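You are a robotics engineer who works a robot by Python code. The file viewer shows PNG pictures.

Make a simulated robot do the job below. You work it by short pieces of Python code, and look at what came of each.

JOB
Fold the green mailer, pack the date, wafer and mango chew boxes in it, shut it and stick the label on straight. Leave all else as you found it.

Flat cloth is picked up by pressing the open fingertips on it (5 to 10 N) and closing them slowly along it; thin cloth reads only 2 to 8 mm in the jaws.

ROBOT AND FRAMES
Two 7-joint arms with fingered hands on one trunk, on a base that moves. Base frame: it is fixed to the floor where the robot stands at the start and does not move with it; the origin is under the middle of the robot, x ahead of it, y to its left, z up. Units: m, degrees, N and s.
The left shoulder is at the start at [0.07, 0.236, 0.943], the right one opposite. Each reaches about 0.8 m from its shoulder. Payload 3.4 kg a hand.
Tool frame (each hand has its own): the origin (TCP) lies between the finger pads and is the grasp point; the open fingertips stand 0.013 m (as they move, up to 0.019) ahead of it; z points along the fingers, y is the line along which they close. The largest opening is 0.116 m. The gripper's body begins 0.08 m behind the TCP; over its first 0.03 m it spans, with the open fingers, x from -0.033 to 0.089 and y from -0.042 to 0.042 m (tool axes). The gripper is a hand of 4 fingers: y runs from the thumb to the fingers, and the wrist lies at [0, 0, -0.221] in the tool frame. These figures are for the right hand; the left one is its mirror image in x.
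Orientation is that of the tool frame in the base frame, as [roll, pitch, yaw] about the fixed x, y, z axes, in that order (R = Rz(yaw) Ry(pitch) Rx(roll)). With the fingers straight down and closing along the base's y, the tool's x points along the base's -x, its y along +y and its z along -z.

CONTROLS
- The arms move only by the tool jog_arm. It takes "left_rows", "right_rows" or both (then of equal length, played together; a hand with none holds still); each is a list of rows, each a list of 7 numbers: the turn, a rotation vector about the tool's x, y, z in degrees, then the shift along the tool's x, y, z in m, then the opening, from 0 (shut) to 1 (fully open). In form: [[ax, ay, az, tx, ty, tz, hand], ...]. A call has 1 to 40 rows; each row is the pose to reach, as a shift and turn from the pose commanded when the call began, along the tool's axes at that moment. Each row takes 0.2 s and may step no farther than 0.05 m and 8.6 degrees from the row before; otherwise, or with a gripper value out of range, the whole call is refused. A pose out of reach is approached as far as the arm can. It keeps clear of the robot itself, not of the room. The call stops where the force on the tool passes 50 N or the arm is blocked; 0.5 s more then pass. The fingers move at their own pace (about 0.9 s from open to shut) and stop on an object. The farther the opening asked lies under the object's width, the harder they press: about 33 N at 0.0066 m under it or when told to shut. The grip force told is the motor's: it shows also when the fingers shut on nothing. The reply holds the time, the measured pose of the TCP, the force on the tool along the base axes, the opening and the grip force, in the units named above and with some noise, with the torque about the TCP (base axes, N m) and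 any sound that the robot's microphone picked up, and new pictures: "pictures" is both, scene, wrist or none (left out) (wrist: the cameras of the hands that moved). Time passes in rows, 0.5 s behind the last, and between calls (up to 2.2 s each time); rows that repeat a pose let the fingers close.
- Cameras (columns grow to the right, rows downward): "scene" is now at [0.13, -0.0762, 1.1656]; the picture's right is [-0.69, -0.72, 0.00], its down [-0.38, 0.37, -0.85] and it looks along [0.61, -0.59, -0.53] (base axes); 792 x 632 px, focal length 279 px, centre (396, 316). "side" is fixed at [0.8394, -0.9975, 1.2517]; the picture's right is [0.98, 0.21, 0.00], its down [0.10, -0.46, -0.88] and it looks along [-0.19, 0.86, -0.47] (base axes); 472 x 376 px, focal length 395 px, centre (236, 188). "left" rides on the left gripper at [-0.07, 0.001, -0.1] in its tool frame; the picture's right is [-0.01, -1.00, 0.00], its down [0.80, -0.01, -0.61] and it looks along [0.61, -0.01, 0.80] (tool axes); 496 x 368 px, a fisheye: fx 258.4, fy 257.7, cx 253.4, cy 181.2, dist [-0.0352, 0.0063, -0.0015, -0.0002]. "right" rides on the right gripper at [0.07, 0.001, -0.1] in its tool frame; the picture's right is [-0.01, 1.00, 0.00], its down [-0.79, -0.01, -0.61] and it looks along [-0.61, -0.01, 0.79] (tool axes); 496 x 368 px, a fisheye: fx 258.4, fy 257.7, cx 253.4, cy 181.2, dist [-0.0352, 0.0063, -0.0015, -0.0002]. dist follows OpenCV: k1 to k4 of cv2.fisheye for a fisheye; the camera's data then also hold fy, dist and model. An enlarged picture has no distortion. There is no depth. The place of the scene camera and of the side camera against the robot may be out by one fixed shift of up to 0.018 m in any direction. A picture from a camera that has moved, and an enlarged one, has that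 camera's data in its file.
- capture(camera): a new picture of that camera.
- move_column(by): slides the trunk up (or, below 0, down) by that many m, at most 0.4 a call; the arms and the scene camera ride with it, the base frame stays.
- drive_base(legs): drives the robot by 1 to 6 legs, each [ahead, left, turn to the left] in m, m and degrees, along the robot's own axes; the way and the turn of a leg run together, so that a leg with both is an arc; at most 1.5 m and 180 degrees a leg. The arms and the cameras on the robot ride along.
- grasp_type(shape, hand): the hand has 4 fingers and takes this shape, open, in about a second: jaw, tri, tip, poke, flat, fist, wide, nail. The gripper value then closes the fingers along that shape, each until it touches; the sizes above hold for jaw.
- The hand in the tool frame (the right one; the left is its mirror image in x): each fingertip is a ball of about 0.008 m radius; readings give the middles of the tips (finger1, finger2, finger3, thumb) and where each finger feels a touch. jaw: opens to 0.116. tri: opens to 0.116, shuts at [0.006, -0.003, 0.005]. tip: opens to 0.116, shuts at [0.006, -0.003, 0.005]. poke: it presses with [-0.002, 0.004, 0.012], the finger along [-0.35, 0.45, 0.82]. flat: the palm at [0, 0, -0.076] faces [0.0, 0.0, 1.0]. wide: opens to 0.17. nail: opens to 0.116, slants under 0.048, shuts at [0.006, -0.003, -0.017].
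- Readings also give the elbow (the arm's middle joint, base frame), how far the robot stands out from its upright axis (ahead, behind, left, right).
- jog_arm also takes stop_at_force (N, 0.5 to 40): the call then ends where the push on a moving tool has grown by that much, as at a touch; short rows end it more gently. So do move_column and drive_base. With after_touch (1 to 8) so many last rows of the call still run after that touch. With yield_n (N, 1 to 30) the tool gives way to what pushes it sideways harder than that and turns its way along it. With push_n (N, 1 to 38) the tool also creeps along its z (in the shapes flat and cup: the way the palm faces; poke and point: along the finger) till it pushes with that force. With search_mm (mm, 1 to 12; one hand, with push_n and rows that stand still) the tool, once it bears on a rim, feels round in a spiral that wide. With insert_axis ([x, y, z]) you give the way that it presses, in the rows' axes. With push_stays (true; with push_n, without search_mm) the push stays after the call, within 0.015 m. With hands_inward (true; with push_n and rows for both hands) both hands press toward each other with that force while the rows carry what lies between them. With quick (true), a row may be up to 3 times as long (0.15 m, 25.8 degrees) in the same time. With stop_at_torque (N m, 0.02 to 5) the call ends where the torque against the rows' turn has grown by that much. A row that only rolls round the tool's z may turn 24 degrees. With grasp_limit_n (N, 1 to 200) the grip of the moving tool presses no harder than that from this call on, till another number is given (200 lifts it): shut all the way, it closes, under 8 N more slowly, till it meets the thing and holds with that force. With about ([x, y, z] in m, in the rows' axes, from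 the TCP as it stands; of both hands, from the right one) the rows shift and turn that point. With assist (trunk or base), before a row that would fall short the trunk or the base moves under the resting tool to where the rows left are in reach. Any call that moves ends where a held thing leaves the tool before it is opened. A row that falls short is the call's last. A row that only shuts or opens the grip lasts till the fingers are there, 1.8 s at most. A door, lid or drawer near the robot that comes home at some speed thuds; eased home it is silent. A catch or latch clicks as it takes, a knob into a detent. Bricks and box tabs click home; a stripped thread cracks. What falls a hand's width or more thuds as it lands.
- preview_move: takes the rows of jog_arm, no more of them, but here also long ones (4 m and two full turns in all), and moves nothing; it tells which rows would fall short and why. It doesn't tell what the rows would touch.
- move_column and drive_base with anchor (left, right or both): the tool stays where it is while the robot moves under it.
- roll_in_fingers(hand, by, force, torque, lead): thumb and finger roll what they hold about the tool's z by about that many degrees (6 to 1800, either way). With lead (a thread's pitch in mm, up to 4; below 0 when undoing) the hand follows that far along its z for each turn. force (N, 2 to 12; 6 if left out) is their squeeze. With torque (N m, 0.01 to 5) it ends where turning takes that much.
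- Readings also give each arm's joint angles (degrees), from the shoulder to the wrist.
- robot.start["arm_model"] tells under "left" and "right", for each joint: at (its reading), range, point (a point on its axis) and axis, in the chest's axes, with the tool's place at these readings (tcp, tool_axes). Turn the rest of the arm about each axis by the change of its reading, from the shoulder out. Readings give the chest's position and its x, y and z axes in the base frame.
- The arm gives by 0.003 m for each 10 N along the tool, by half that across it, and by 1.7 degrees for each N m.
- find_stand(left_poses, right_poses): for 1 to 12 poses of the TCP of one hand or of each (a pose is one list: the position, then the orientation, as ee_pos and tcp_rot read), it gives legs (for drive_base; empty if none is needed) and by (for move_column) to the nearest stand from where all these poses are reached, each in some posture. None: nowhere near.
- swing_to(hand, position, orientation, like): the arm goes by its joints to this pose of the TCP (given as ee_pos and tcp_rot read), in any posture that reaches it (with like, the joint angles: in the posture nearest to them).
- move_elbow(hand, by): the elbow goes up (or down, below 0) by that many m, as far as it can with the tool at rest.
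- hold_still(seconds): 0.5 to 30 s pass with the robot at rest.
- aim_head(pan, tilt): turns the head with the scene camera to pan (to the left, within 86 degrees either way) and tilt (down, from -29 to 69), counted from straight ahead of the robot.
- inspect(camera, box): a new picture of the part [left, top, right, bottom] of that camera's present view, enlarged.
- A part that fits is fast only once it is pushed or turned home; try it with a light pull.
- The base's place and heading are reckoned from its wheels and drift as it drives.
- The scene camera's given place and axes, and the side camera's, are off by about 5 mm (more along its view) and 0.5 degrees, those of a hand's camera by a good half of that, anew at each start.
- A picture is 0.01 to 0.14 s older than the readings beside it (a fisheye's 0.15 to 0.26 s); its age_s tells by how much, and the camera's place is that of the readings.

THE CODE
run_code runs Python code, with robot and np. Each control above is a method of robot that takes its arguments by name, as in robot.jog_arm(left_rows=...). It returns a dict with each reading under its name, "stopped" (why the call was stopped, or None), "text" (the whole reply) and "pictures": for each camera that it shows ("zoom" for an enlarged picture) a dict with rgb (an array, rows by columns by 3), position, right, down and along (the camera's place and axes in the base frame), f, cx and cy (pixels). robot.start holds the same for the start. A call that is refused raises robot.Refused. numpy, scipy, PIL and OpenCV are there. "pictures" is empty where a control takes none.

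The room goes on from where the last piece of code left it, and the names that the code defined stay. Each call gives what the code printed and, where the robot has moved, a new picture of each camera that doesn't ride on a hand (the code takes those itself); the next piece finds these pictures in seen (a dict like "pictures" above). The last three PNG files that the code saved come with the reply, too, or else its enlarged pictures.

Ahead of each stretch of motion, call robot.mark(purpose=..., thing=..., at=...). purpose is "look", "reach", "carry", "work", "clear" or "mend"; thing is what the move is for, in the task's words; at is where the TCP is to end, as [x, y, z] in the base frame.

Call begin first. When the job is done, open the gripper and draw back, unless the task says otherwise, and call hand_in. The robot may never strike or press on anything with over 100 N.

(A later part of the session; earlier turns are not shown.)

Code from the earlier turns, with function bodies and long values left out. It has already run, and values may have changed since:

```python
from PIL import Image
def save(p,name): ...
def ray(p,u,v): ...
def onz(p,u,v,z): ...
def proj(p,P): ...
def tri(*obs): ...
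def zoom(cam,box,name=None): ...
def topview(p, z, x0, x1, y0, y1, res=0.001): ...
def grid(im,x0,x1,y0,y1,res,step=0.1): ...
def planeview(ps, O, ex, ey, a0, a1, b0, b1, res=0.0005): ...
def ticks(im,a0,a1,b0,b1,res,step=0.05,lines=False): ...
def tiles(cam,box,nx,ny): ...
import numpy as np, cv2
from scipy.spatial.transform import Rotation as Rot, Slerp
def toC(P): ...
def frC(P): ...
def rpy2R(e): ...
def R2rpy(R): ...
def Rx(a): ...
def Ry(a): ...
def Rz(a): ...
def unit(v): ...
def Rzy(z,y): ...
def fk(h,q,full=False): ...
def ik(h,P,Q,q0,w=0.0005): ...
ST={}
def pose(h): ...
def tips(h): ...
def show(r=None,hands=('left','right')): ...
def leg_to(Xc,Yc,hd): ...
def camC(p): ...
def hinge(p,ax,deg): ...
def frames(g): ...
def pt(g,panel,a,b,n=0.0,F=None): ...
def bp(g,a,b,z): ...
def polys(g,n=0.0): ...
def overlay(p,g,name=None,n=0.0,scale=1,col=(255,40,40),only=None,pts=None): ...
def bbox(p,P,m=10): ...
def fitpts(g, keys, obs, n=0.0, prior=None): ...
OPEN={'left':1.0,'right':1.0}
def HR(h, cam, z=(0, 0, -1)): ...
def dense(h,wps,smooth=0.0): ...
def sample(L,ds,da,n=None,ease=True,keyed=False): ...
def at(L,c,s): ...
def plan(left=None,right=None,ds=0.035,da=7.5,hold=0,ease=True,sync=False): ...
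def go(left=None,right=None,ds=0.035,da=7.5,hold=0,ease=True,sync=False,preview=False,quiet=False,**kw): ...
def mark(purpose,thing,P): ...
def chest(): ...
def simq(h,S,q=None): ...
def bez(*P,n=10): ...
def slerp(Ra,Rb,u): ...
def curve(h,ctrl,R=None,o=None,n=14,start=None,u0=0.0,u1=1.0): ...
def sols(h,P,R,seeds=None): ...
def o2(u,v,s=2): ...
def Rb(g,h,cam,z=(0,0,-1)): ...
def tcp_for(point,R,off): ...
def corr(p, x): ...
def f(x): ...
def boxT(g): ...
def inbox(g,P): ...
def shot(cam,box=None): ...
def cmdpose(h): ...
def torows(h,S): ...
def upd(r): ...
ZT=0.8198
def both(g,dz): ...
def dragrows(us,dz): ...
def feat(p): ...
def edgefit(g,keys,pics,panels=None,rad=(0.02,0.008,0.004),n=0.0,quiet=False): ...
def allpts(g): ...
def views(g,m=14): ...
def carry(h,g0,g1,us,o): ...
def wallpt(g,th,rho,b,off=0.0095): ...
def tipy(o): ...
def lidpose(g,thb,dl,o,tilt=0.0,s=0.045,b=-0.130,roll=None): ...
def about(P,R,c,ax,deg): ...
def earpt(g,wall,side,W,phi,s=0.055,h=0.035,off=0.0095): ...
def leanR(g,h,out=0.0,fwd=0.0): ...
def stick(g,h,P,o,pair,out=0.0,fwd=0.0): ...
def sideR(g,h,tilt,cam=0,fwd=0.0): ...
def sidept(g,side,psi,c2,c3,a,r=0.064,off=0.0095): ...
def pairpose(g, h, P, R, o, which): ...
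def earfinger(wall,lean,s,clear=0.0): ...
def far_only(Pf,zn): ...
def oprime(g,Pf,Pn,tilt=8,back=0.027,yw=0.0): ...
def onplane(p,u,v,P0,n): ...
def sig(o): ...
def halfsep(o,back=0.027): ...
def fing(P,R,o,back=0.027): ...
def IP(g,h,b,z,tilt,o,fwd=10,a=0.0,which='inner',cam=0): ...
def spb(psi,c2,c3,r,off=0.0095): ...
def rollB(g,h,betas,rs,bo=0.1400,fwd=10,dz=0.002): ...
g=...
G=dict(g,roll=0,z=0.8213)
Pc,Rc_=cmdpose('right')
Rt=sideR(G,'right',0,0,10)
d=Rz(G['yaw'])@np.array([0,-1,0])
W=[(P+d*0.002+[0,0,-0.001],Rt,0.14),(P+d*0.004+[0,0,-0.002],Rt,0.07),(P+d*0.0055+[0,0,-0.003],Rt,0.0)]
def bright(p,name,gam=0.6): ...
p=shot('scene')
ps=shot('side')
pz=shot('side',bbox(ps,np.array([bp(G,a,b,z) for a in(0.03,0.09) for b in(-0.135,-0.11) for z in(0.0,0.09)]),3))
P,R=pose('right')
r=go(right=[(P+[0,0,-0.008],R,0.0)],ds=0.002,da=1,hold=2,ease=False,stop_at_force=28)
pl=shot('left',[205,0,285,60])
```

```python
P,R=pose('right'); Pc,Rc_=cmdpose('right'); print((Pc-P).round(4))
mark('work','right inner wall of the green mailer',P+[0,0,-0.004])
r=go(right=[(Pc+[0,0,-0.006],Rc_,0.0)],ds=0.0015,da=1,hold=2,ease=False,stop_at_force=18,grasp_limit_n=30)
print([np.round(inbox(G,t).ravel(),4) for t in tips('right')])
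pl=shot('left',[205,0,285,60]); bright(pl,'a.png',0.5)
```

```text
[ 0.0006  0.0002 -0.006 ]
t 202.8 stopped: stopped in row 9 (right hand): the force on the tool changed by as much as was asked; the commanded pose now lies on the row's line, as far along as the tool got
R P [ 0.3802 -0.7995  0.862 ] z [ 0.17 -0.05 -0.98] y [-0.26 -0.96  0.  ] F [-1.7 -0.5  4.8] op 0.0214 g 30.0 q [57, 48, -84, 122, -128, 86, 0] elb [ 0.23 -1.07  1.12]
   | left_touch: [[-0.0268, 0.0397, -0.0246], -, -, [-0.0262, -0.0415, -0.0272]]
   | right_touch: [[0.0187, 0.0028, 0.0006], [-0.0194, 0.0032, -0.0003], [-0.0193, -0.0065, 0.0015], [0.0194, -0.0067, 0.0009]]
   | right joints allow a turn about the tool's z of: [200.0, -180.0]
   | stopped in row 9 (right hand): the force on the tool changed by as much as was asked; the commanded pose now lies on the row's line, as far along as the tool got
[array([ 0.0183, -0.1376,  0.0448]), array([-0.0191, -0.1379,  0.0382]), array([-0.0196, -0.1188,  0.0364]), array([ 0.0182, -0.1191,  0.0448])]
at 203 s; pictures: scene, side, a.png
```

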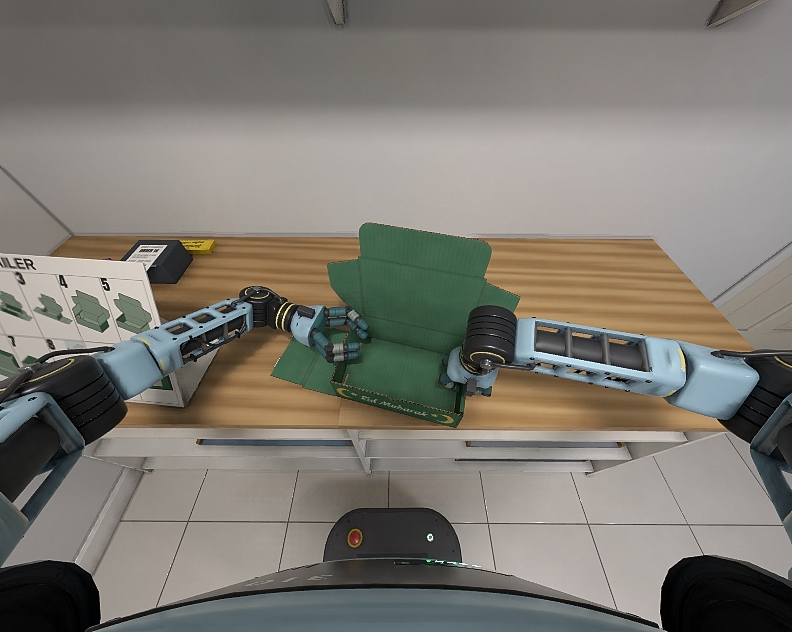

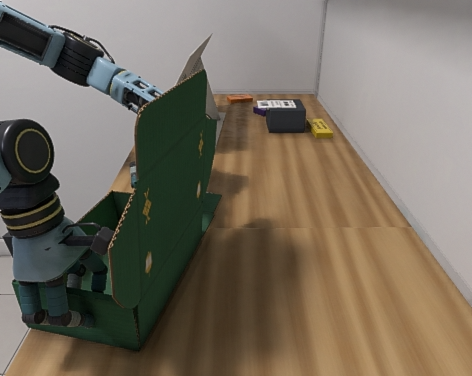

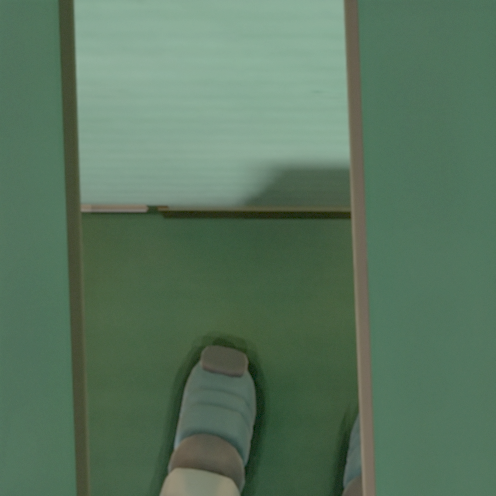

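```python
P,R=pose('right'); Pc,Rc_=cmdpose('right'); print((Pc-P).round(4))
mark('reach','top of the right inner wall',P+[0,0,0.055])
r=go(right=[(P+[0,0,-0.001],R,0.22)],hold=1,ease=False)
print([np.round(inbox(G,t).ravel(),4) for t in tips('right')])
pl=shot('left',[205,0,285,60]); bright(pl,'a.png',0.5)
pz=shot('scene',bbox(p,np.array([bp(G,a,b,z) for a in(-0.09,-0.02) for b in(-0.135,-0.11) for z in(0,0.085)]),3)); bright(pz,'b.png'); bright(shot('right'),'c.png')
```

```text
[ 0.0004  0.     -0.0015]
t 205.0 stopped: None
R P [ 0.3803 -0.8001  0.8613] z [ 0.17 -0.05 -0.98] y [-0.26 -0.97  0.  ] F [1.2 2.5 0.6] op 0.0243 g 0.0 q [57, 48, -84, 122, -128, 86, 0] elb [ 0.23 -1.07  1.12]
   | left_touch: [[-0.0269, 0.0395, -0.0238], -, -, [-0.0255, -0.0413, -0.027]]
   | right_touch: [[0.0193, 0.0019, 0.0001], [-0.0184, 0.0033, 0.0012], [-0.0189, -0.0062, 0.0012], [0.0193, -0.0073, 0.001]]
   | right joints allow a turn about the tool's z of: [200.0, -180.0]
   | heard: click, click
[array([ 0.0183, -0.1407,  0.0437]), array([-0.0191, -0.1411,  0.0355]), array([-0.0191, -0.1172,  0.0356]), array([ 0.0192, -0.1175,  0.0422])]
at 205 s; pictures: scene, side, a.png, b.png, c.png
```

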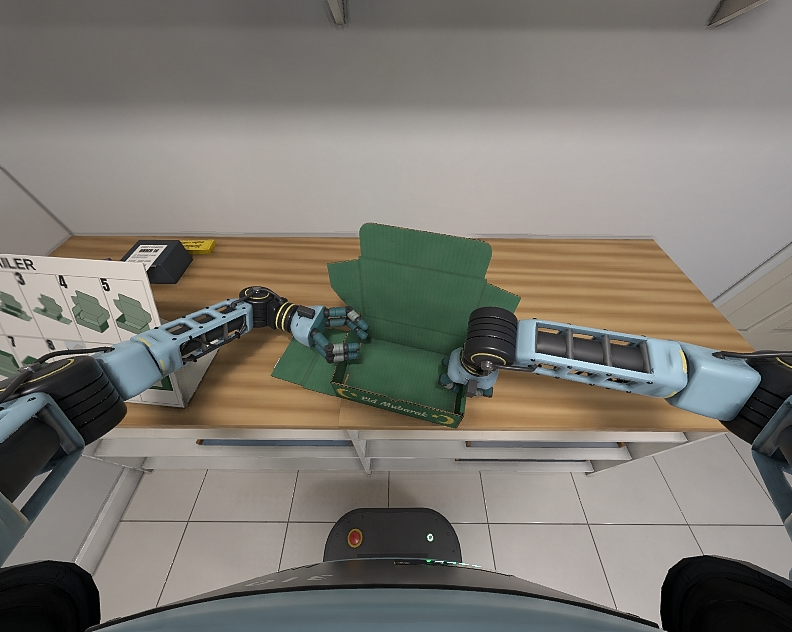

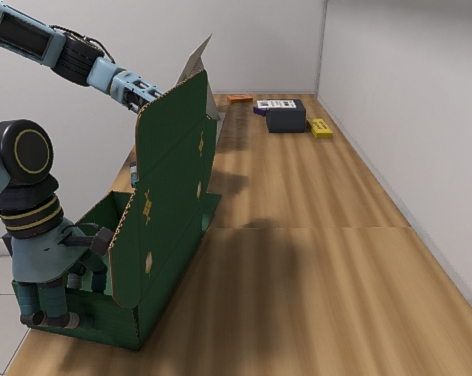

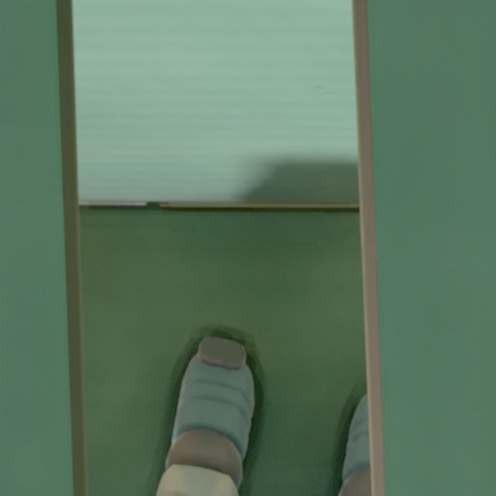

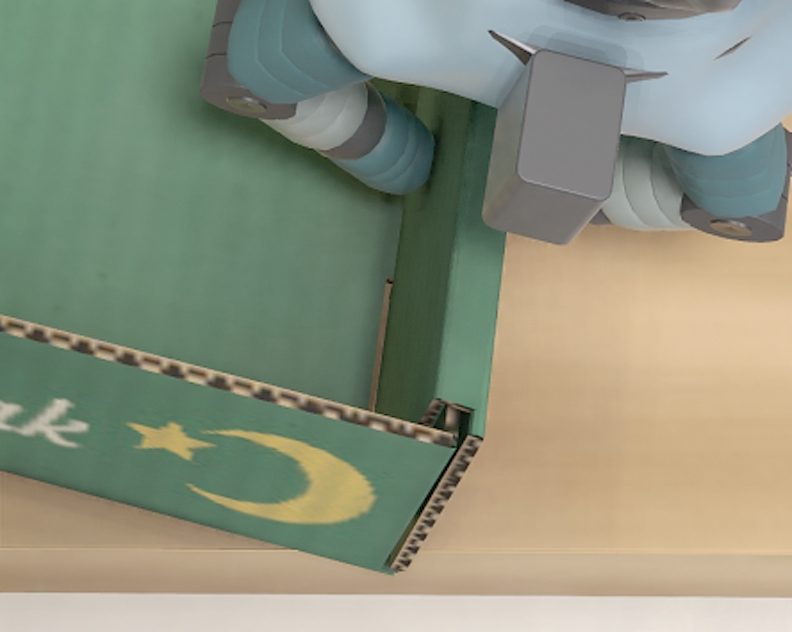

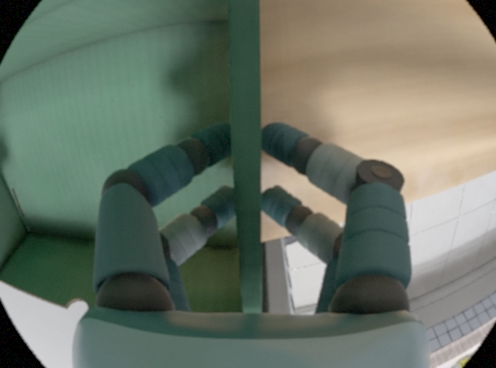

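```python
G=dict(G,oR=90,sR=90,iR=90,eBR=90,eFR=90)
v=views(G)
G=edgefit(G,['x','y','yaw','B','lid'],v,panels=['lid','tuck','dL','dR','iL','oL','B','F','oR'],rad=(0.008,0.004))
p=shot('scene'); print('card corners',onz(p,185,408,ZT),onz(p,218,353,ZT))
pz=shot('scene',[0,220,260,430]); save(pz,'a.png')
G1=dict(G,x=0.46,y=-0.78,yaw=-2.0)
Pl,Rl=pose('left'); bdir=Rz(G['yaw'])@np.array([0,1.,0]); up=np.array([0,0,1.])
WL=IP(G1,'left',0.312,0.165,27,0.8,3)
L=[(Pl-bdir*0.005,Rl,OPEN['left']),(Pl-bdir*0.005+up*0.018,Rl,OPEN['left'])]
L+=curve('left',[Pl+bdir*0.05+up*0.035,WL[0]+[0,-0.03,0.01],WL[0]],WL[1],WL[2],n=12,start=L[-1],u0=0.15)
for (q,e,a,el),w in list(zip(simq('left',L),L))[::2]+[(simq('left',L)[-1],L[-1])]: print(np.round(q).astype(int),round(e,4),el.round(2),w[0].round(3),'wrist',(w[0]-0.221*w[1][:,2]).round(3))
UL=[IP(G1,'left',b,z,t,o,f) for b,z,t,o,f in[(0.30,0.13,30,0.95,2),(0.275,0.10,34,1.0,0),(0.235,0.089,35,1.0,0),(0.205,0.126,28,0.8,1),(0.124,0.146,22,0.6,8),(0.065,0.093,4,0.6,10),(0.113,0.04,0,0.1,10)]]
for (q,e,a,el),w in zip(simq('left',UL,simq('left',L)[-1][0]),UL): print(np.round(q).astype(int),round(e,4),el.round(2),w[0].round(3),'wrist',(w[0]-0.221*w[1][:,2]).round(3))
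```

```text
{'x': 0.4118, 'y': -0.6772, 'yaw': -14.3761, 'B': 86.4939, 'lid': -2.1349} n [158, 120] med 0.91
card corners [ 0.3367 -0.2181  0.8198] [ 0.4698 -0.2341  0.8198]
[ 51  36 -77  62 -27  76 -22] 0.0 [ 0.24 -0.28  1.08] [ 0.443 -0.587  0.919] wrist [ 0.502 -0.376  0.953]
[ 53  39 -76  65 -27  77 -20] 0.0 [ 0.24 -0.26  1.09] [ 0.447 -0.573  0.941] wrist [ 0.505 -0.362  0.975]
[ 58  41 -76  64 -32  82 -25] 0.0 [ 0.25 -0.26  1.11] [ 0.454 -0.542  0.95 ] wrist [ 0.523 -0.34   1.007]
[ 63  43 -77  66 -41  85 -34] 0.0 [ 0.25 -0.25  1.13] [ 0.461 -0.511  0.958] wrist [ 0.536 -0.328  1.056]
[ 68  48 -78  71 -51  85 -44] 0.0 [ 0.25 -0.23  1.15] [ 0.466 -0.479  0.964] wrist [ 0.534 -0.32   1.101]
[ 71  53 -78  80 -61  82 -53] 0.0 [ 0.23 -0.21  1.17] [ 0.471 -0.451  0.967] wrist [ 0.516 -0.317  1.136]
[ 72  60 -77  91 -71  76 -61] 0.0 [ 0.21 -0.19  1.18] [ 0.473 -0.429  0.966] wrist [ 0.486 -0.318  1.157]
[ 71  63 -78  97 -76  71 -65] 0.0 [ 0.2  -0.18  1.18] [ 0.474 -0.42   0.965] wrist [ 0.467 -0.32   1.161]
[ 66  61 -79  93 -74  67 -70] 0.0 [ 0.2  -0.19  1.17] [ 0.473 -0.426  0.923] wrist [ 0.471 -0.315  1.114]
[ 62  57 -79  88 -71  63 -73] 0.0 [ 0.21 -0.2   1.15] [ 0.472 -0.45   0.888] wrist [ 0.476 -0.327  1.071]
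[ 61  53 -81  89 -74  59 -69] 0.0 [ 0.22 -0.21  1.14] [ 0.47  -0.49   0.876] wrist [ 0.475 -0.364  1.057]
[ 70  50 -82  97 -83  64 -52] 0.0 [ 0.24 -0.22  1.16] [ 0.469 -0.527  0.925] wrist [ 0.469 -0.423  1.12 ]
[ 76  37 -85 102 -98  66 -30] 0.0 [ 0.28 -0.27  1.17] [ 0.467 -0.616  0.955] wrist [ 0.442 -0.532  1.158]
[  79   15  -94   90 -109   77  -16] 0.0 [ 0.32 -0.37  1.17] [ 0.463 -0.673  0.915] wrist [ 0.426 -0.656  1.133]
[  76   14  -98   86 -113   75  -15] 0.0 [ 0.32 -0.38  1.15] [ 0.464 -0.654  0.866] wrist [ 0.425 -0.653  1.084]
at 205 s; pictures: a.png
```

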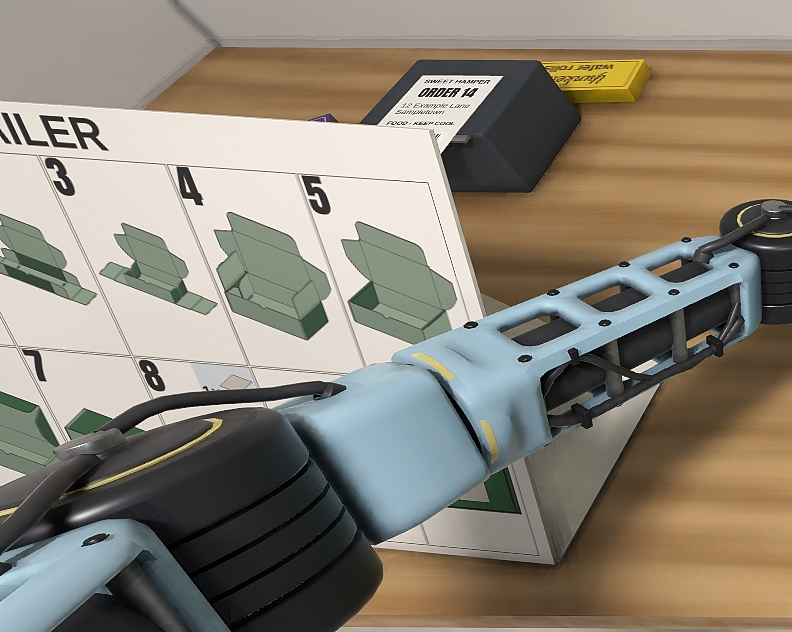

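```python
Pr,Rr=pose('right'); Pl,Rl=pose('left')
def moved(g0,g1,P,R):
    T=boxT(g1)@np.linalg.inv(boxT(g0)); return T[:3,:3]@P+T[:3,3],T[:3,:3]@R
def gmix(g0,g1,u): return {k:g0.get(k,0)+u*(g1.get(k,0)-g0.get(k,0)) for k in set(g0)|set(g1)}
P1=Pr+up*0.022
SR=[(Pr+up*0.002,Rr,0.32),(Pr+up*0.012,Rr,0.32),(P1,Rr,0.27),(P1,Rr,0.1),(P1,Rr,0.0),(P1,Rr,0.0),(P1,Rr,0.0)]
ss=lambda t:t*t*(3-2*t)
for t in np.arange(1,11)/10: SR.append((*moved(G,gmix(G,G1,ss(t)),P1,Rr),0.0))
SL=[(Pl-bdir*0.002,Rl,OPEN['left']),(Pl-bdir*0.005,Rl,OPEN['left']),(Pl-bdir*0.005+up*0.008,Rl,OPEN['left']),(Pl-bdir*0.004+up*0.02,Rl,OPEN['left'])]
SL+=curve('left',[Pl+bdir*0.05+up*0.04,WL[0]+[0,-0.03,0.01],WL[0]],WL[1],WL[2],n=len(SR)-4,start=SL[-1],u0=0.0)
rl=torows('left',SL); rr=torows('right',SR)
st=[np.degrees(np.linalg.norm(Rot.from_matrix(a[1].T@b[1]).as_rotvec())) for a,b in zip(SL,SL[1:])]; print(np.round(st,1))
print(robot.preview_move(left_rows=rl,right_rows=rr)['text'])
```

```text
[0.  0.  0.  7.5 7.5 7.5 7.5 7.5 7.5 7.5 7.5 7.5 7.5 7.5 7.5 7.5]
every row is in reach
left fingertips at the last pose, as now bent (base frame): [[0.575, -0.271, 0.951], [0.537, -0.277, 0.949], [0.545, -0.322, 0.972], [0.582, -0.314, 0.974]]
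right fingertips at the last pose, as now bent (base frame): [[0.68, -0.778, 0.887], [0.643, -0.786, 0.879], [0.639, -0.762, 0.879], [0.676, -0.755, 0.886]]
at 205 s; pictures: scene, side
```

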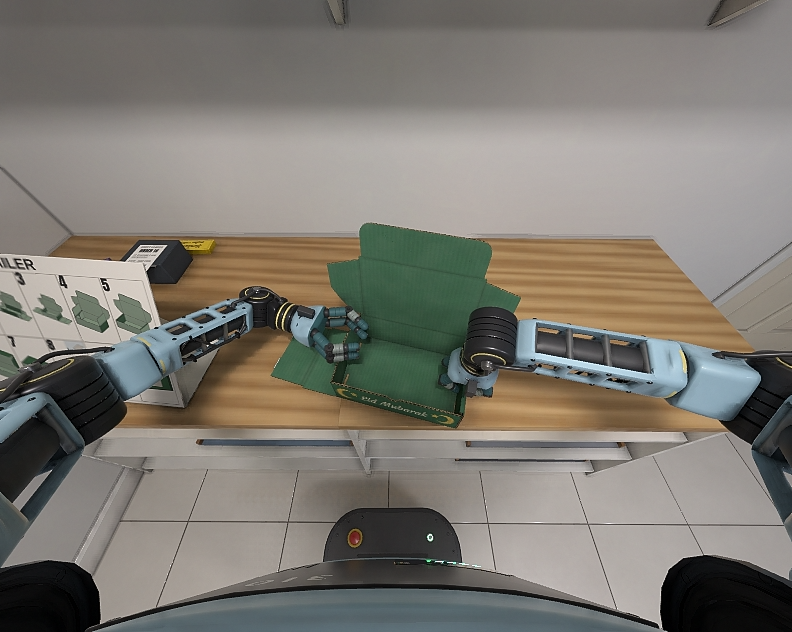

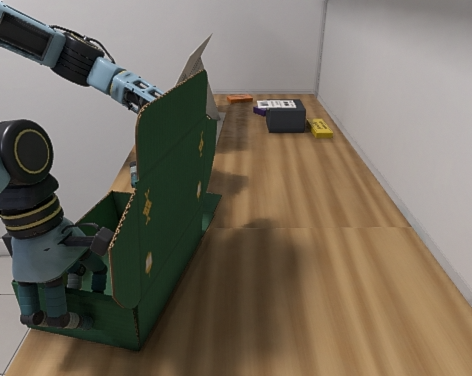

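```python
mark('carry','green mailer, away from the edge and the card',SR[-1][0])
r=upd(robot.jog_arm(left_rows=rl,right_rows=rr,grasp_limit_n=28)); OPEN['left']=SL[-1][2]; OPEN['right']=0.0; show(r)
G=dict(G,x=G1['x'],y=G1['y'],yaw=G1['yaw'])
v=views(G)
G=edgefit(G,['x','y','yaw','B','lid','F'],v,panels=['lid','tuck','dL','dR','iL','oL','B','F','oR'],rad=(0.012,0.008,0.004))
overlay(v[0],G,'a.png'); overlay(v[1],G,'b.png'); overlay(shot('left'),G,'c.png')
print([np.round(inbox(G,t).ravel(),4) for t in tips('right')])
```

```text
t 209.6 stopped: None
L P [ 0.4725 -0.4202  0.9657] z [ 0.03 -0.46 -0.89] y [ 0.05  0.89 -0.46] F [-0.4 -0.2  0.2] op 0.091 g 0.1 q [70, 64, -76, 97, -76, 72, -65] elb [ 0.19 -0.18  1.18]
R P [ 0.4555 -0.9072  0.8828] z [ 0.17 -0.01 -0.99] y [-0.05 -1.    0.  ] F [ 0.3  0.  -0.6] op 0.013 g 27.9 q [61, 62, -79, 111, -116, 76, -36] elb [ 0.2  -1.11  1.15]
   | right_touch: [[0.0194, 0.003, 0.002], [-0.0193, 0.0039, 0.0032], [-0.0193, -0.0061, 0.0025], [0.0188, -0.0057, 0.0027]]
   | left joints allow a turn about the tool's z of: [100.0, -240.0]
   | right joints allow a turn about the tool's z of: [210.0, -140.0]
{'x': 0.4577, 'y': -0.7808, 'yaw': -1.822, 'B': 85.7867, 'lid': -1.4833, 'F': 87.1584} n [172, 204] med 0.86
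[array([ 0.0209, -0.1355,  0.0635]), array([-0.0169, -0.1375,  0.056 ]), array([-0.016 , -0.1172,  0.0557]), array([ 0.0212, -0.1173,  0.0624])]
at 210 s; pictures: scene, side, a.png, b.png, c.png
```

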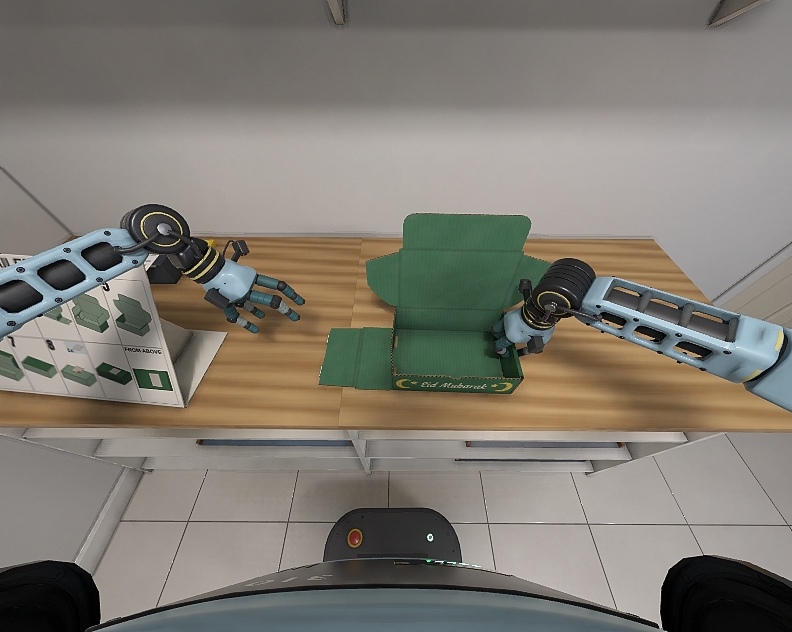

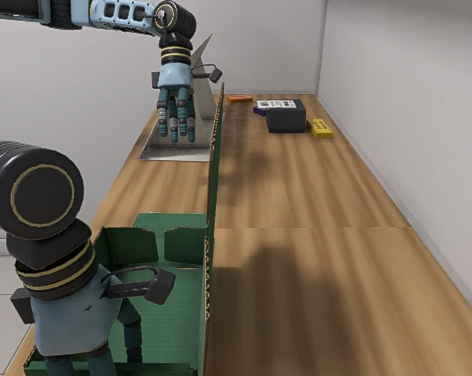

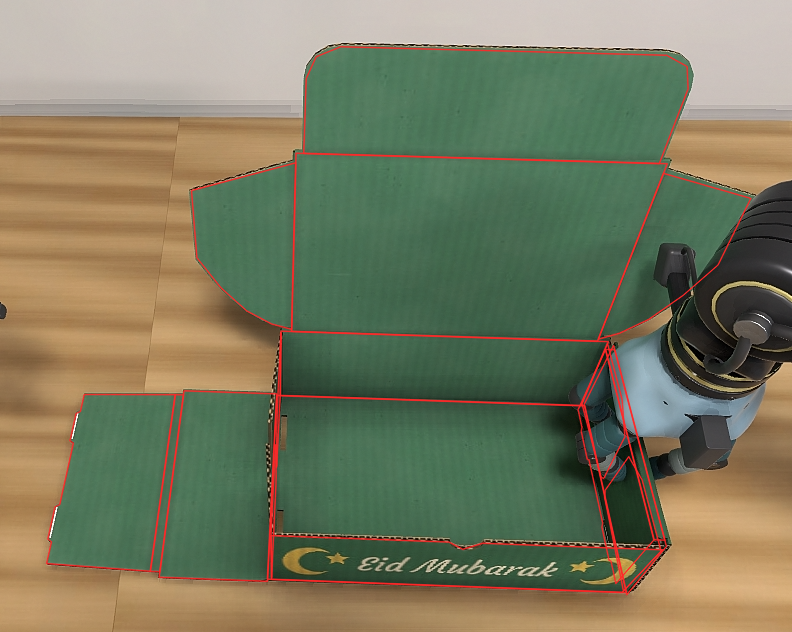

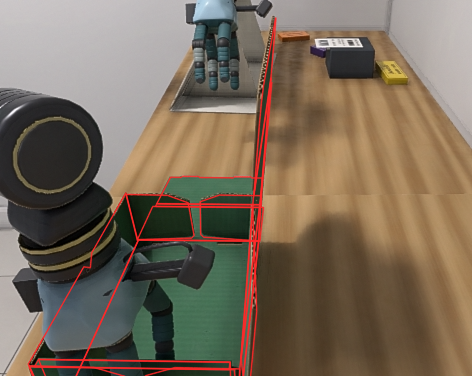

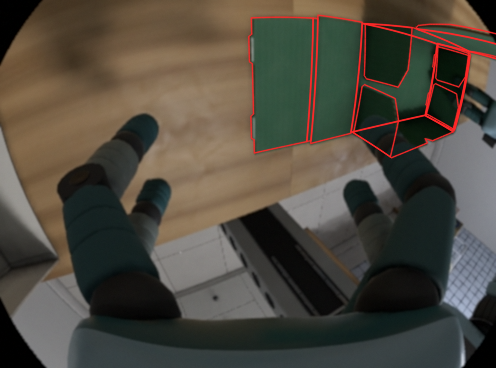

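```python
G['F']=86.0
def tipped(g,deg):
    piv=bp(g,0,-0.1313,-0.0015); ax=Rz(g['yaw'])@np.array([1.,0,0]); Q=Rot.from_rotvec(ax*np.radians(deg)).as_matrix()
    o=piv+Q@(np.array([g['x'],g['y'],g['z']])-piv); return dict(g,x=o[0],y=o[1],z=o[2],roll=deg)
Pr0,Rr0=pose('right'); GF=dict(G)
def rtip(deg,dz): 
    P,R=moved(GF,tipped(GF,deg),Pr0,Rr0); return (P-up*dz,R,0.0)
SR=[rtip(0,0.002),rtip(0,0.004)]+[rtip(19*ss(t),0.004) for t in np.arange(1,9)/8]
WL=IP(GF,'left',0.306,0.128,31,1.0,1)
Pl,Rl=pose('left')
SL=[(Pl,Rl,OPEN['left'])]*2+[(Pl+(WL[0]-Pl)*ss(t),slerp(Rl,WL[1],ss(t)),OPEN['left']+(1-OPEN['left'])*t) for t in np.arange(1,9)/8]
mark('work','green mailer, tipped to lift its left panel',SR[-1][0])
r=upd(robot.jog_arm(left_rows=torows('left',SL),right_rows=torows('right',SR))); OPEN['left']=1.0; show(r)
g=tipped(GF,19); v=views(g); pl=shot('left')
g=edgefit(g,['y','z','roll'],v+[pl],panels=['lid','tuck','dL','dR','iL','oL','F'],rad=(0.02,0.01,0.005))
overlay(v[0],g,'a.png'); overlay(v[1],g,'b.png'); overlay(pl,g,'c.png')
print('edge',inbox(GF,pt(g,'iL',0,0.2928)).round(4),'tips',[np.round(inbox(GF,t).ravel(),4) for t in tips('left')])
```

```text
t 212.1 stopped: None
L P [ 0.4701 -0.4173  0.9167] z [ 0.   -0.51 -0.86] y [ 0.04  0.86 -0.51] F [-0.1  0.3  0. ] op 0.1147 g 0.0 q [66, 63, -79, 92, -72, 67, -72] elb [ 0.19 -0.19  1.17]
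R P [ 0.4548 -0.9271  0.8784] z [ 0.19  0.31 -0.93] y [-0.05 -0.95 -0.32] F [-0.4 -0.4  4.8] op 0.013 g 28.4 q [55, 72, -74, 106, -95, 57, -55] elb [ 0.16 -1.14  1.17]
   | right_touch: [[0.0185, 0.003, 0.0022], [-0.0188, 0.0042, 0.0025], [-0.0189, -0.0057, 0.0028], [0.019, -0.0067, 0.0025]]
   | left joints allow a turn about the tool's z of: [100.0, -250.0]
   | right joints allow a turn about the tool's z of: [220.0, -110.0]
{'y': -0.7898, 'z': 0.8642, 'roll': 17.9852} n [133, 141, 27] med 1.49
edge [[0.     0.2694 0.1337]] tips [array([0.0209, 0.4221, 0.0595]), array([-0.0176,  0.4235,  0.0576]), array([-0.019 ,  0.3069,  0.127 ]), array([0.0196, 0.3073, 0.1269])]
at 212 s; pictures: scene, side, a.png, b.png, c.png
```

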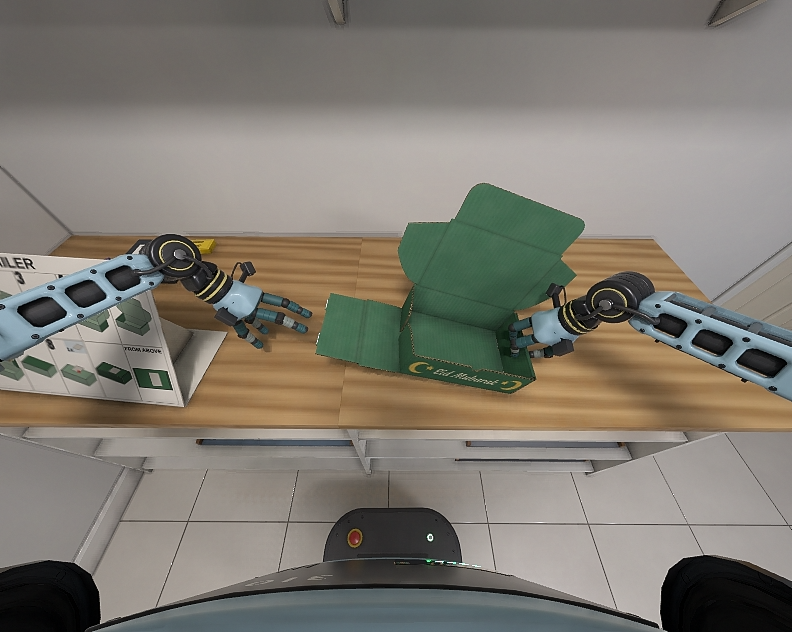

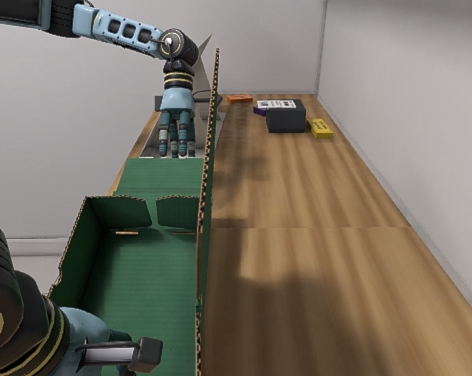

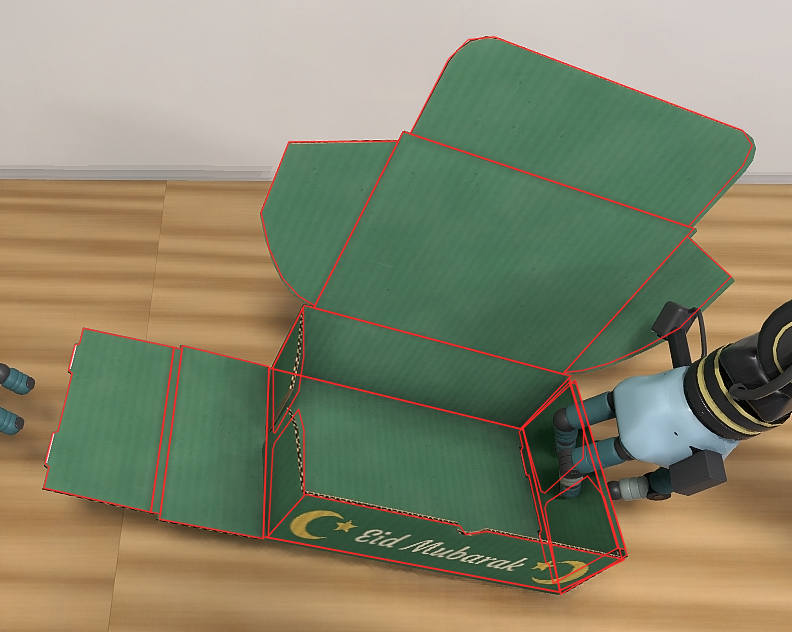

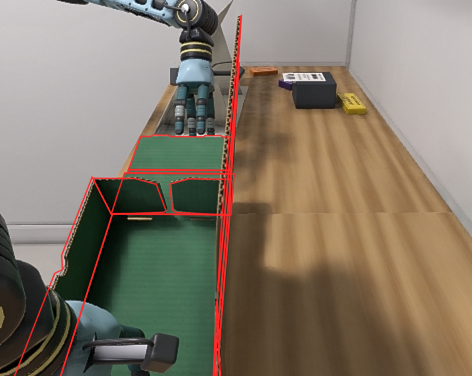

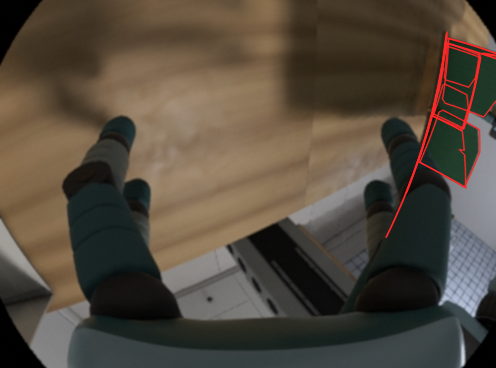

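```python
Pl,Rl=pose('left'); Pc,Rc_=cmdpose('right'); Pr,Rr=pose('right')
A=[IP(GF,'left',b,z,t,1.0,0) for b,z,t in[(0.297,0.116,32),(0.280,0.100,33.5),(0.260,0.091,35),(0.245,0.089,35)]]
B=[IP(GF,'left',0.245-0.017*t,0.089+0.010*t*t,35,1.0,0) for t in np.arange(1,11)/10]
SR=[rtip(19,0.004),rtip(19,0.005),rtip(19,0.007),rtip(19,0.009)]+[rtip(19*(1-ss(t)),0.009-0.001*t) for t in np.arange(1,11)/10]
SL=A+B
mark('work','left side wall of the green mailer',SL[-1][0])
r=upd(robot.jog_arm(left_rows=torows('left',SL),right_rows=torows('right',SR))); show(r)
g=dict(GF,oL=49,roll=0); v=views(g); pl=shot('left')
g=edgefit(g,['x','y','yaw','z','roll','oL','iL'],v,panels=['lid','tuck','dL','dR','iL','oL','F'],rad=(0.02,0.01,0.005))
overlay(v[0],g,'a.png'); overlay(v[1],g,'b.png'); overlay(pl,g,'c.png')
print('edge',inbox(GF,pt(g,'iL',0,0.2928)).round(4),'tips',[np.round(inbox(GF,t).ravel(),4) for t in tips('left')])
```

```text
t 216.3 stopped: None
L P [ 0.467  -0.4981  0.8849] z [-0.02 -0.57 -0.82] y [ 0.03  0.82 -0.57] F [-1.   1.2 -1.1] op 0.1155 g 0.1 q [63, 53, -81, 91, -74, 60, -66] elb [ 0.22 -0.21  1.14]
R P [ 0.4566 -0.91    0.8807] z [ 0.17 -0.01 -0.99] y [-0.05 -1.   -0.  ] F [-0.  -4.7 15.9] op 0.0134 g 28.2 q [60, 62, -78, 110, -116, 75, -37] elb [ 0.2  -1.12  1.15]
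   | left_touch: [-, -, -, [-0.0196, -0.0736, 0.0053]]
   | right_touch: [[0.0191, 0.0041, 0.0019], [-0.019, 0.0045, 0.0035], [-0.0194, -0.0045, 0.0026], [0.0185, -0.0053, 0.0024]]
   | left joints allow a turn about the tool's z of: [100.0, -240.0]
   | right joints allow a turn about the tool's z of: [240.0, -140.0]
{'x': 0.457, 'y': -0.7819, 'yaw': -2.1673, 'z': 0.829, 'roll': 2.3706, 'oL': 38.9064, 'iL': 12.9856} n [148, 171] med 0.71
edge [[0.0008 0.2381 0.1324]] tips [array([0.0197, 0.3376, 0.0231]), array([-0.0188,  0.3389,  0.0218]), array([-0.0191,  0.2278,  0.0976]), array([0.0194, 0.2277, 0.0984])]
at 216 s; pictures: scene, side, a.png, b.png, c.png
```

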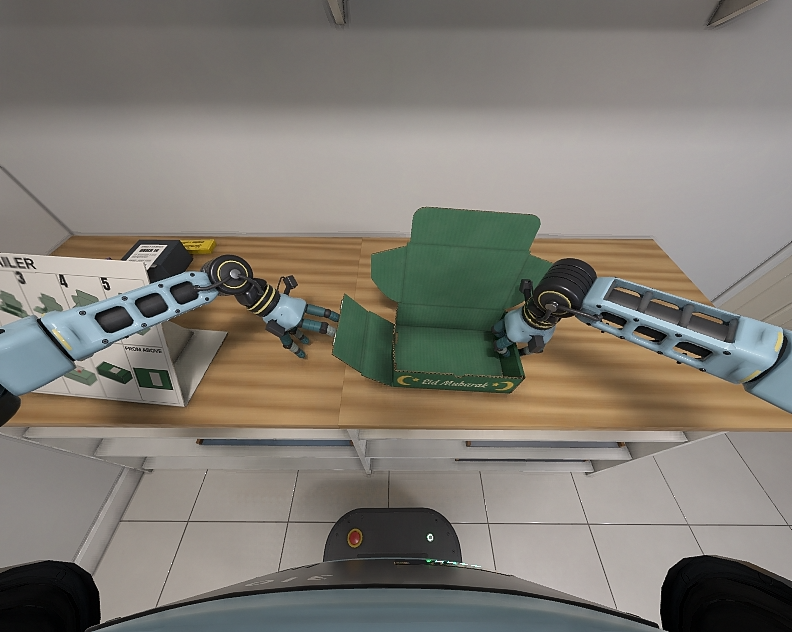

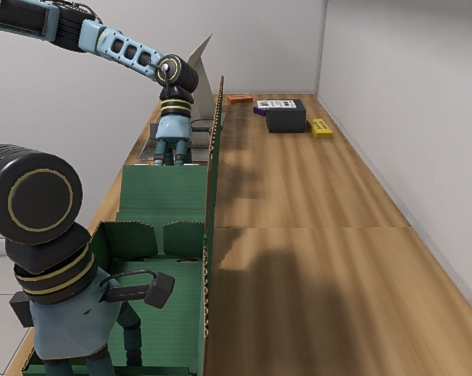

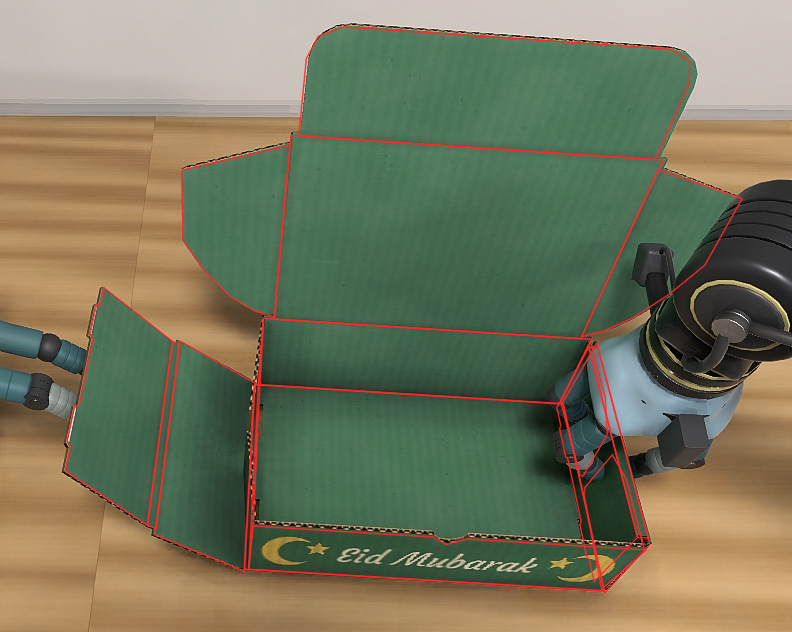

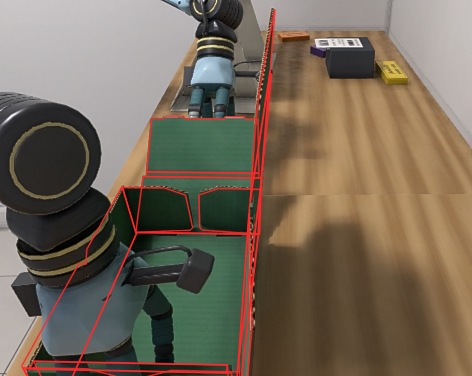

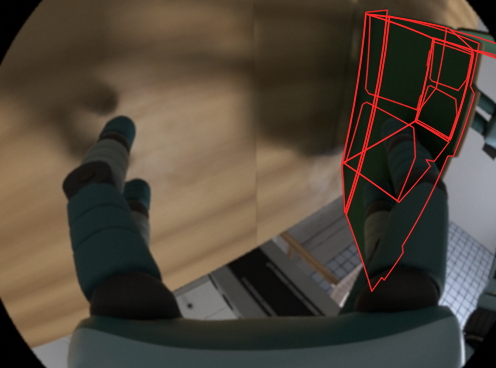

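```python
GF=dict(GF,x=0.4573,y=-0.781,yaw=-2.1)
PA=[IP(GF,'left',*spb(*st),t,o,f) for st,t,o,f in[((52,6,6,0.046),33,0.92,0),((63,6,6,0.047),30,0.82,1),((76,6,6,0.049),26,0.7,4),((90,7,7,0.052),22,0.62,8),((90,15,15,0.055),19,0.6,10),((90,25,25,0.057),15,0.6,10),((90,35,35,0.059),10,0.6,10),((90,45,45,0.060),4,0.6,10)]]
mark('work','left side wall and inner wall of the green mailer',PA[-1][0])
r=go(left=PA,ds=0.012,da=4,hold=1,quiet=True); show(r)
g=dict(GF,oL=90,sL=45,iL=45,roll=0); v=views(g); pl=shot('left')
g=edgefit(g,['x','y','yaw','z','roll'],v,panels=['lid','tuck','dL','dR','oL','F'],rad=(0.01,0.005))
overlay(v[0],g,'a.png'); overlay(v[1],g,'b.png'); overlay(pl,g,'c.png')
print('tips',[np.round(inbox(g,t).ravel(),4) for t in tips('left')])
```

```text
t 220.9 stopped: None
L P [ 0.4618 -0.675   0.9182] z [ 0.17 -0.08 -0.98] y [ 0.04  1.   -0.08] F [ 0.  -0.7  1.5] op 0.0716 g 0.0 q [81, 15, -95, 90, -107, 76, -15] elb [ 0.32 -0.37  1.18]
R P [ 0.4567 -0.9064  0.8815] z [ 0.17 -0.   -0.98] y [-0.04 -1.   -0.  ] F [ 0.1  3.6 14.8] op 0.0134 g 28.0 q [62, 62, -80, 110, -116, 75, -36] elb [ 0.2  -1.11  1.15]
   | left_touch: [-, -, [0.0231, -0.0514, 0.0123], -]
   | right_touch: [[0.0183, 0.0045, 0.0022], [-0.0193, 0.0042, 0.0025], [-0.0191, -0.0055, 0.0025], [0.019, -0.0062, 0.0018]]
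   | left joints allow a turn about the tool's z of: [160.0, -220.0]
{'x': 0.4575, 'y': -0.7816, 'yaw': -2.3168, 'z': 0.822, 'roll': -0.6995} n [95, 165] med 0.93
tips [array([0.0194, 0.1498, 0.0946]), array([-0.0185,  0.1491,  0.0867]), array([-0.0184,  0.0601,  0.0931]), array([0.0185, 0.0629, 0.0999])]
at 221 s; pictures: scene, side, a.png, b.png, c.png
```

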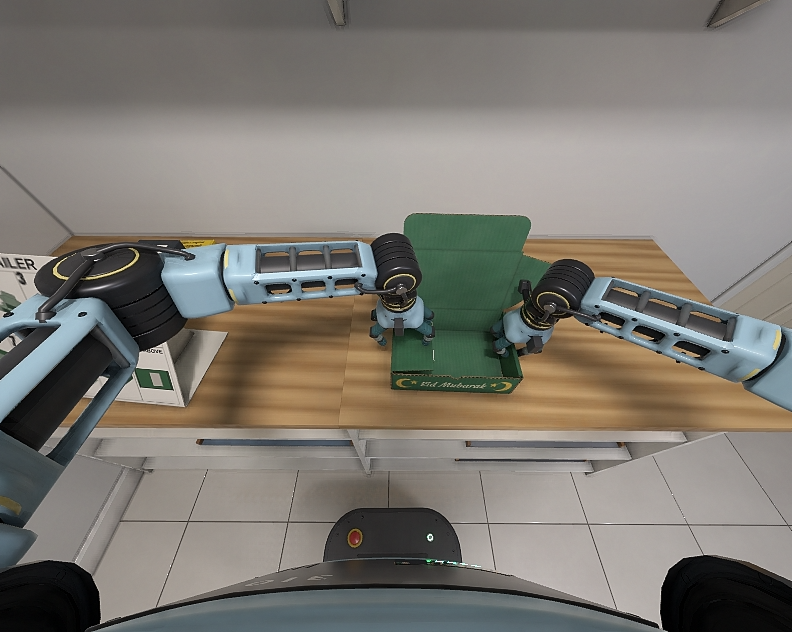

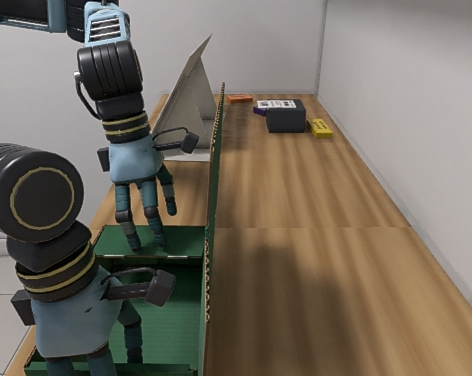

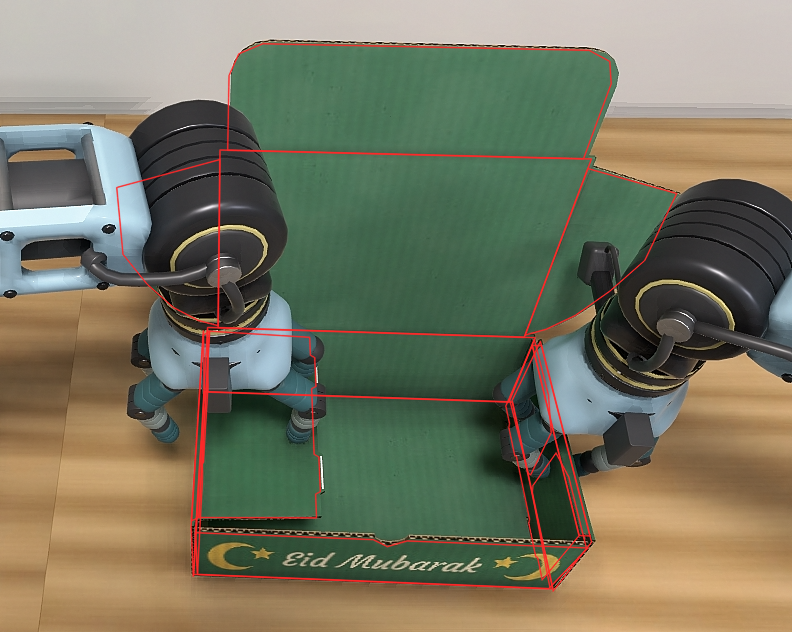

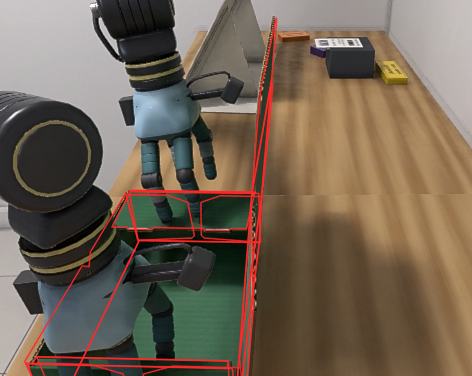

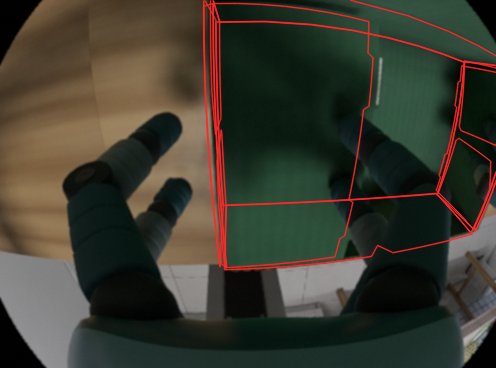

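```python
GF=dict(GF,x=0.4575,y=-0.7814,yaw=-2.2)
PB=rollB(GF,'left',[8,16,30,45,60,72],[0.060,0.059,0.056,0.053,0.050,0.047],bo=0.1415)
Rt=sideR(GF,'left',0,0,10)
def wallpinch(g,h,b,z,o,fwd=10):
    sg=1 if h=='left' else -1; R=sideR(g,h,0,0,fwd); return (tcp_for(bp(g,0,sg*b,z),R,[0,0,0.005]),R,o)
PB+=[wallpinch(GF,'left',b,z,o) for b,z,o in[(0.1235,0.039,0.14),(0.126,0.038,0.07),(0.1275,0.037,0.0)]]
S=plan(left=PB[:6],ds=0.006,da=2,ease=False)['left']+PB[6:]+[PB[-1]]*2+[wallpinch(GF,'left',0.1275,z,0.0) for z in(0.035,0.033,0.033)]
mark('work','left inner wall of the green mailer',PB[-1][0])
r=upd(robot.jog_arm(left_rows=torows('left',S),grasp_limit_n=16)); OPEN['left']=0.0; show(r)
print('tips',[np.round(inbox(GF,t).ravel(),4) for t in tips('left')])
g=dict(GF,oL=90,sL=90,iL=90,roll=0); v=views(g); overlay(v[0],g,'a.png'); bright(v[1],'b.png'); bright(shot('left'),'c.png')
```

```text
8 0.0638 0.0866 0.526
16 0.0649 0.0781 0.517
30 0.0705 0.0647 0.469
45 0.0791 0.0529 0.395
60 0.0898 0.0443 0.304
72 0.0993 0.0403 0.222
t 224.8 stopped: None
L P [ 0.4608 -0.6581  0.8641] z [ 0.18 -0.02 -0.98] y [ 0.04  1.   -0.01] F [ 0.3 -9.5 10. ] op 0.0252 g 15.9 q [77, 14, -100, 87, -112, 73, -15] elb [ 0.32 -0.38  1.16]
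R P [ 0.4566 -0.9064  0.8814] z [ 0.17 -0.   -0.98] y [-0.04 -1.   -0.01] F [ 0.5  5.8 13.5] op 0.0134 g 27.8 q [62, 61, -80, 110, -116, 75, -36] elb [ 0.2  -1.11  1.16]
   | left_touch: [[-0.0189, 0.0081, 0.0024], [0.0193, 0.0075, 0.0015], [0.0186, -0.0154, 0.0048], [-0.0176, -0.012, 0.0033]]
   | right_touch: [[0.0187, 0.0031, 0.0023], [-0.0194, 0.004, 0.0032], [-0.0194, -0.0059, 0.0024], [0.0186, -0.0056, 0.0021]]
   | left joints allow a turn about the tool's z of: [160.0, -210.0]
tips [array([0.018 , 0.1373, 0.0449]), array([-0.0203,  0.1383,  0.0369]), array([-0.02  ,  0.1035,  0.036 ]), array([0.0172, 0.1067, 0.0438])]
at 225 s; pictures: scene, side, a.png, b.png, c.png
```

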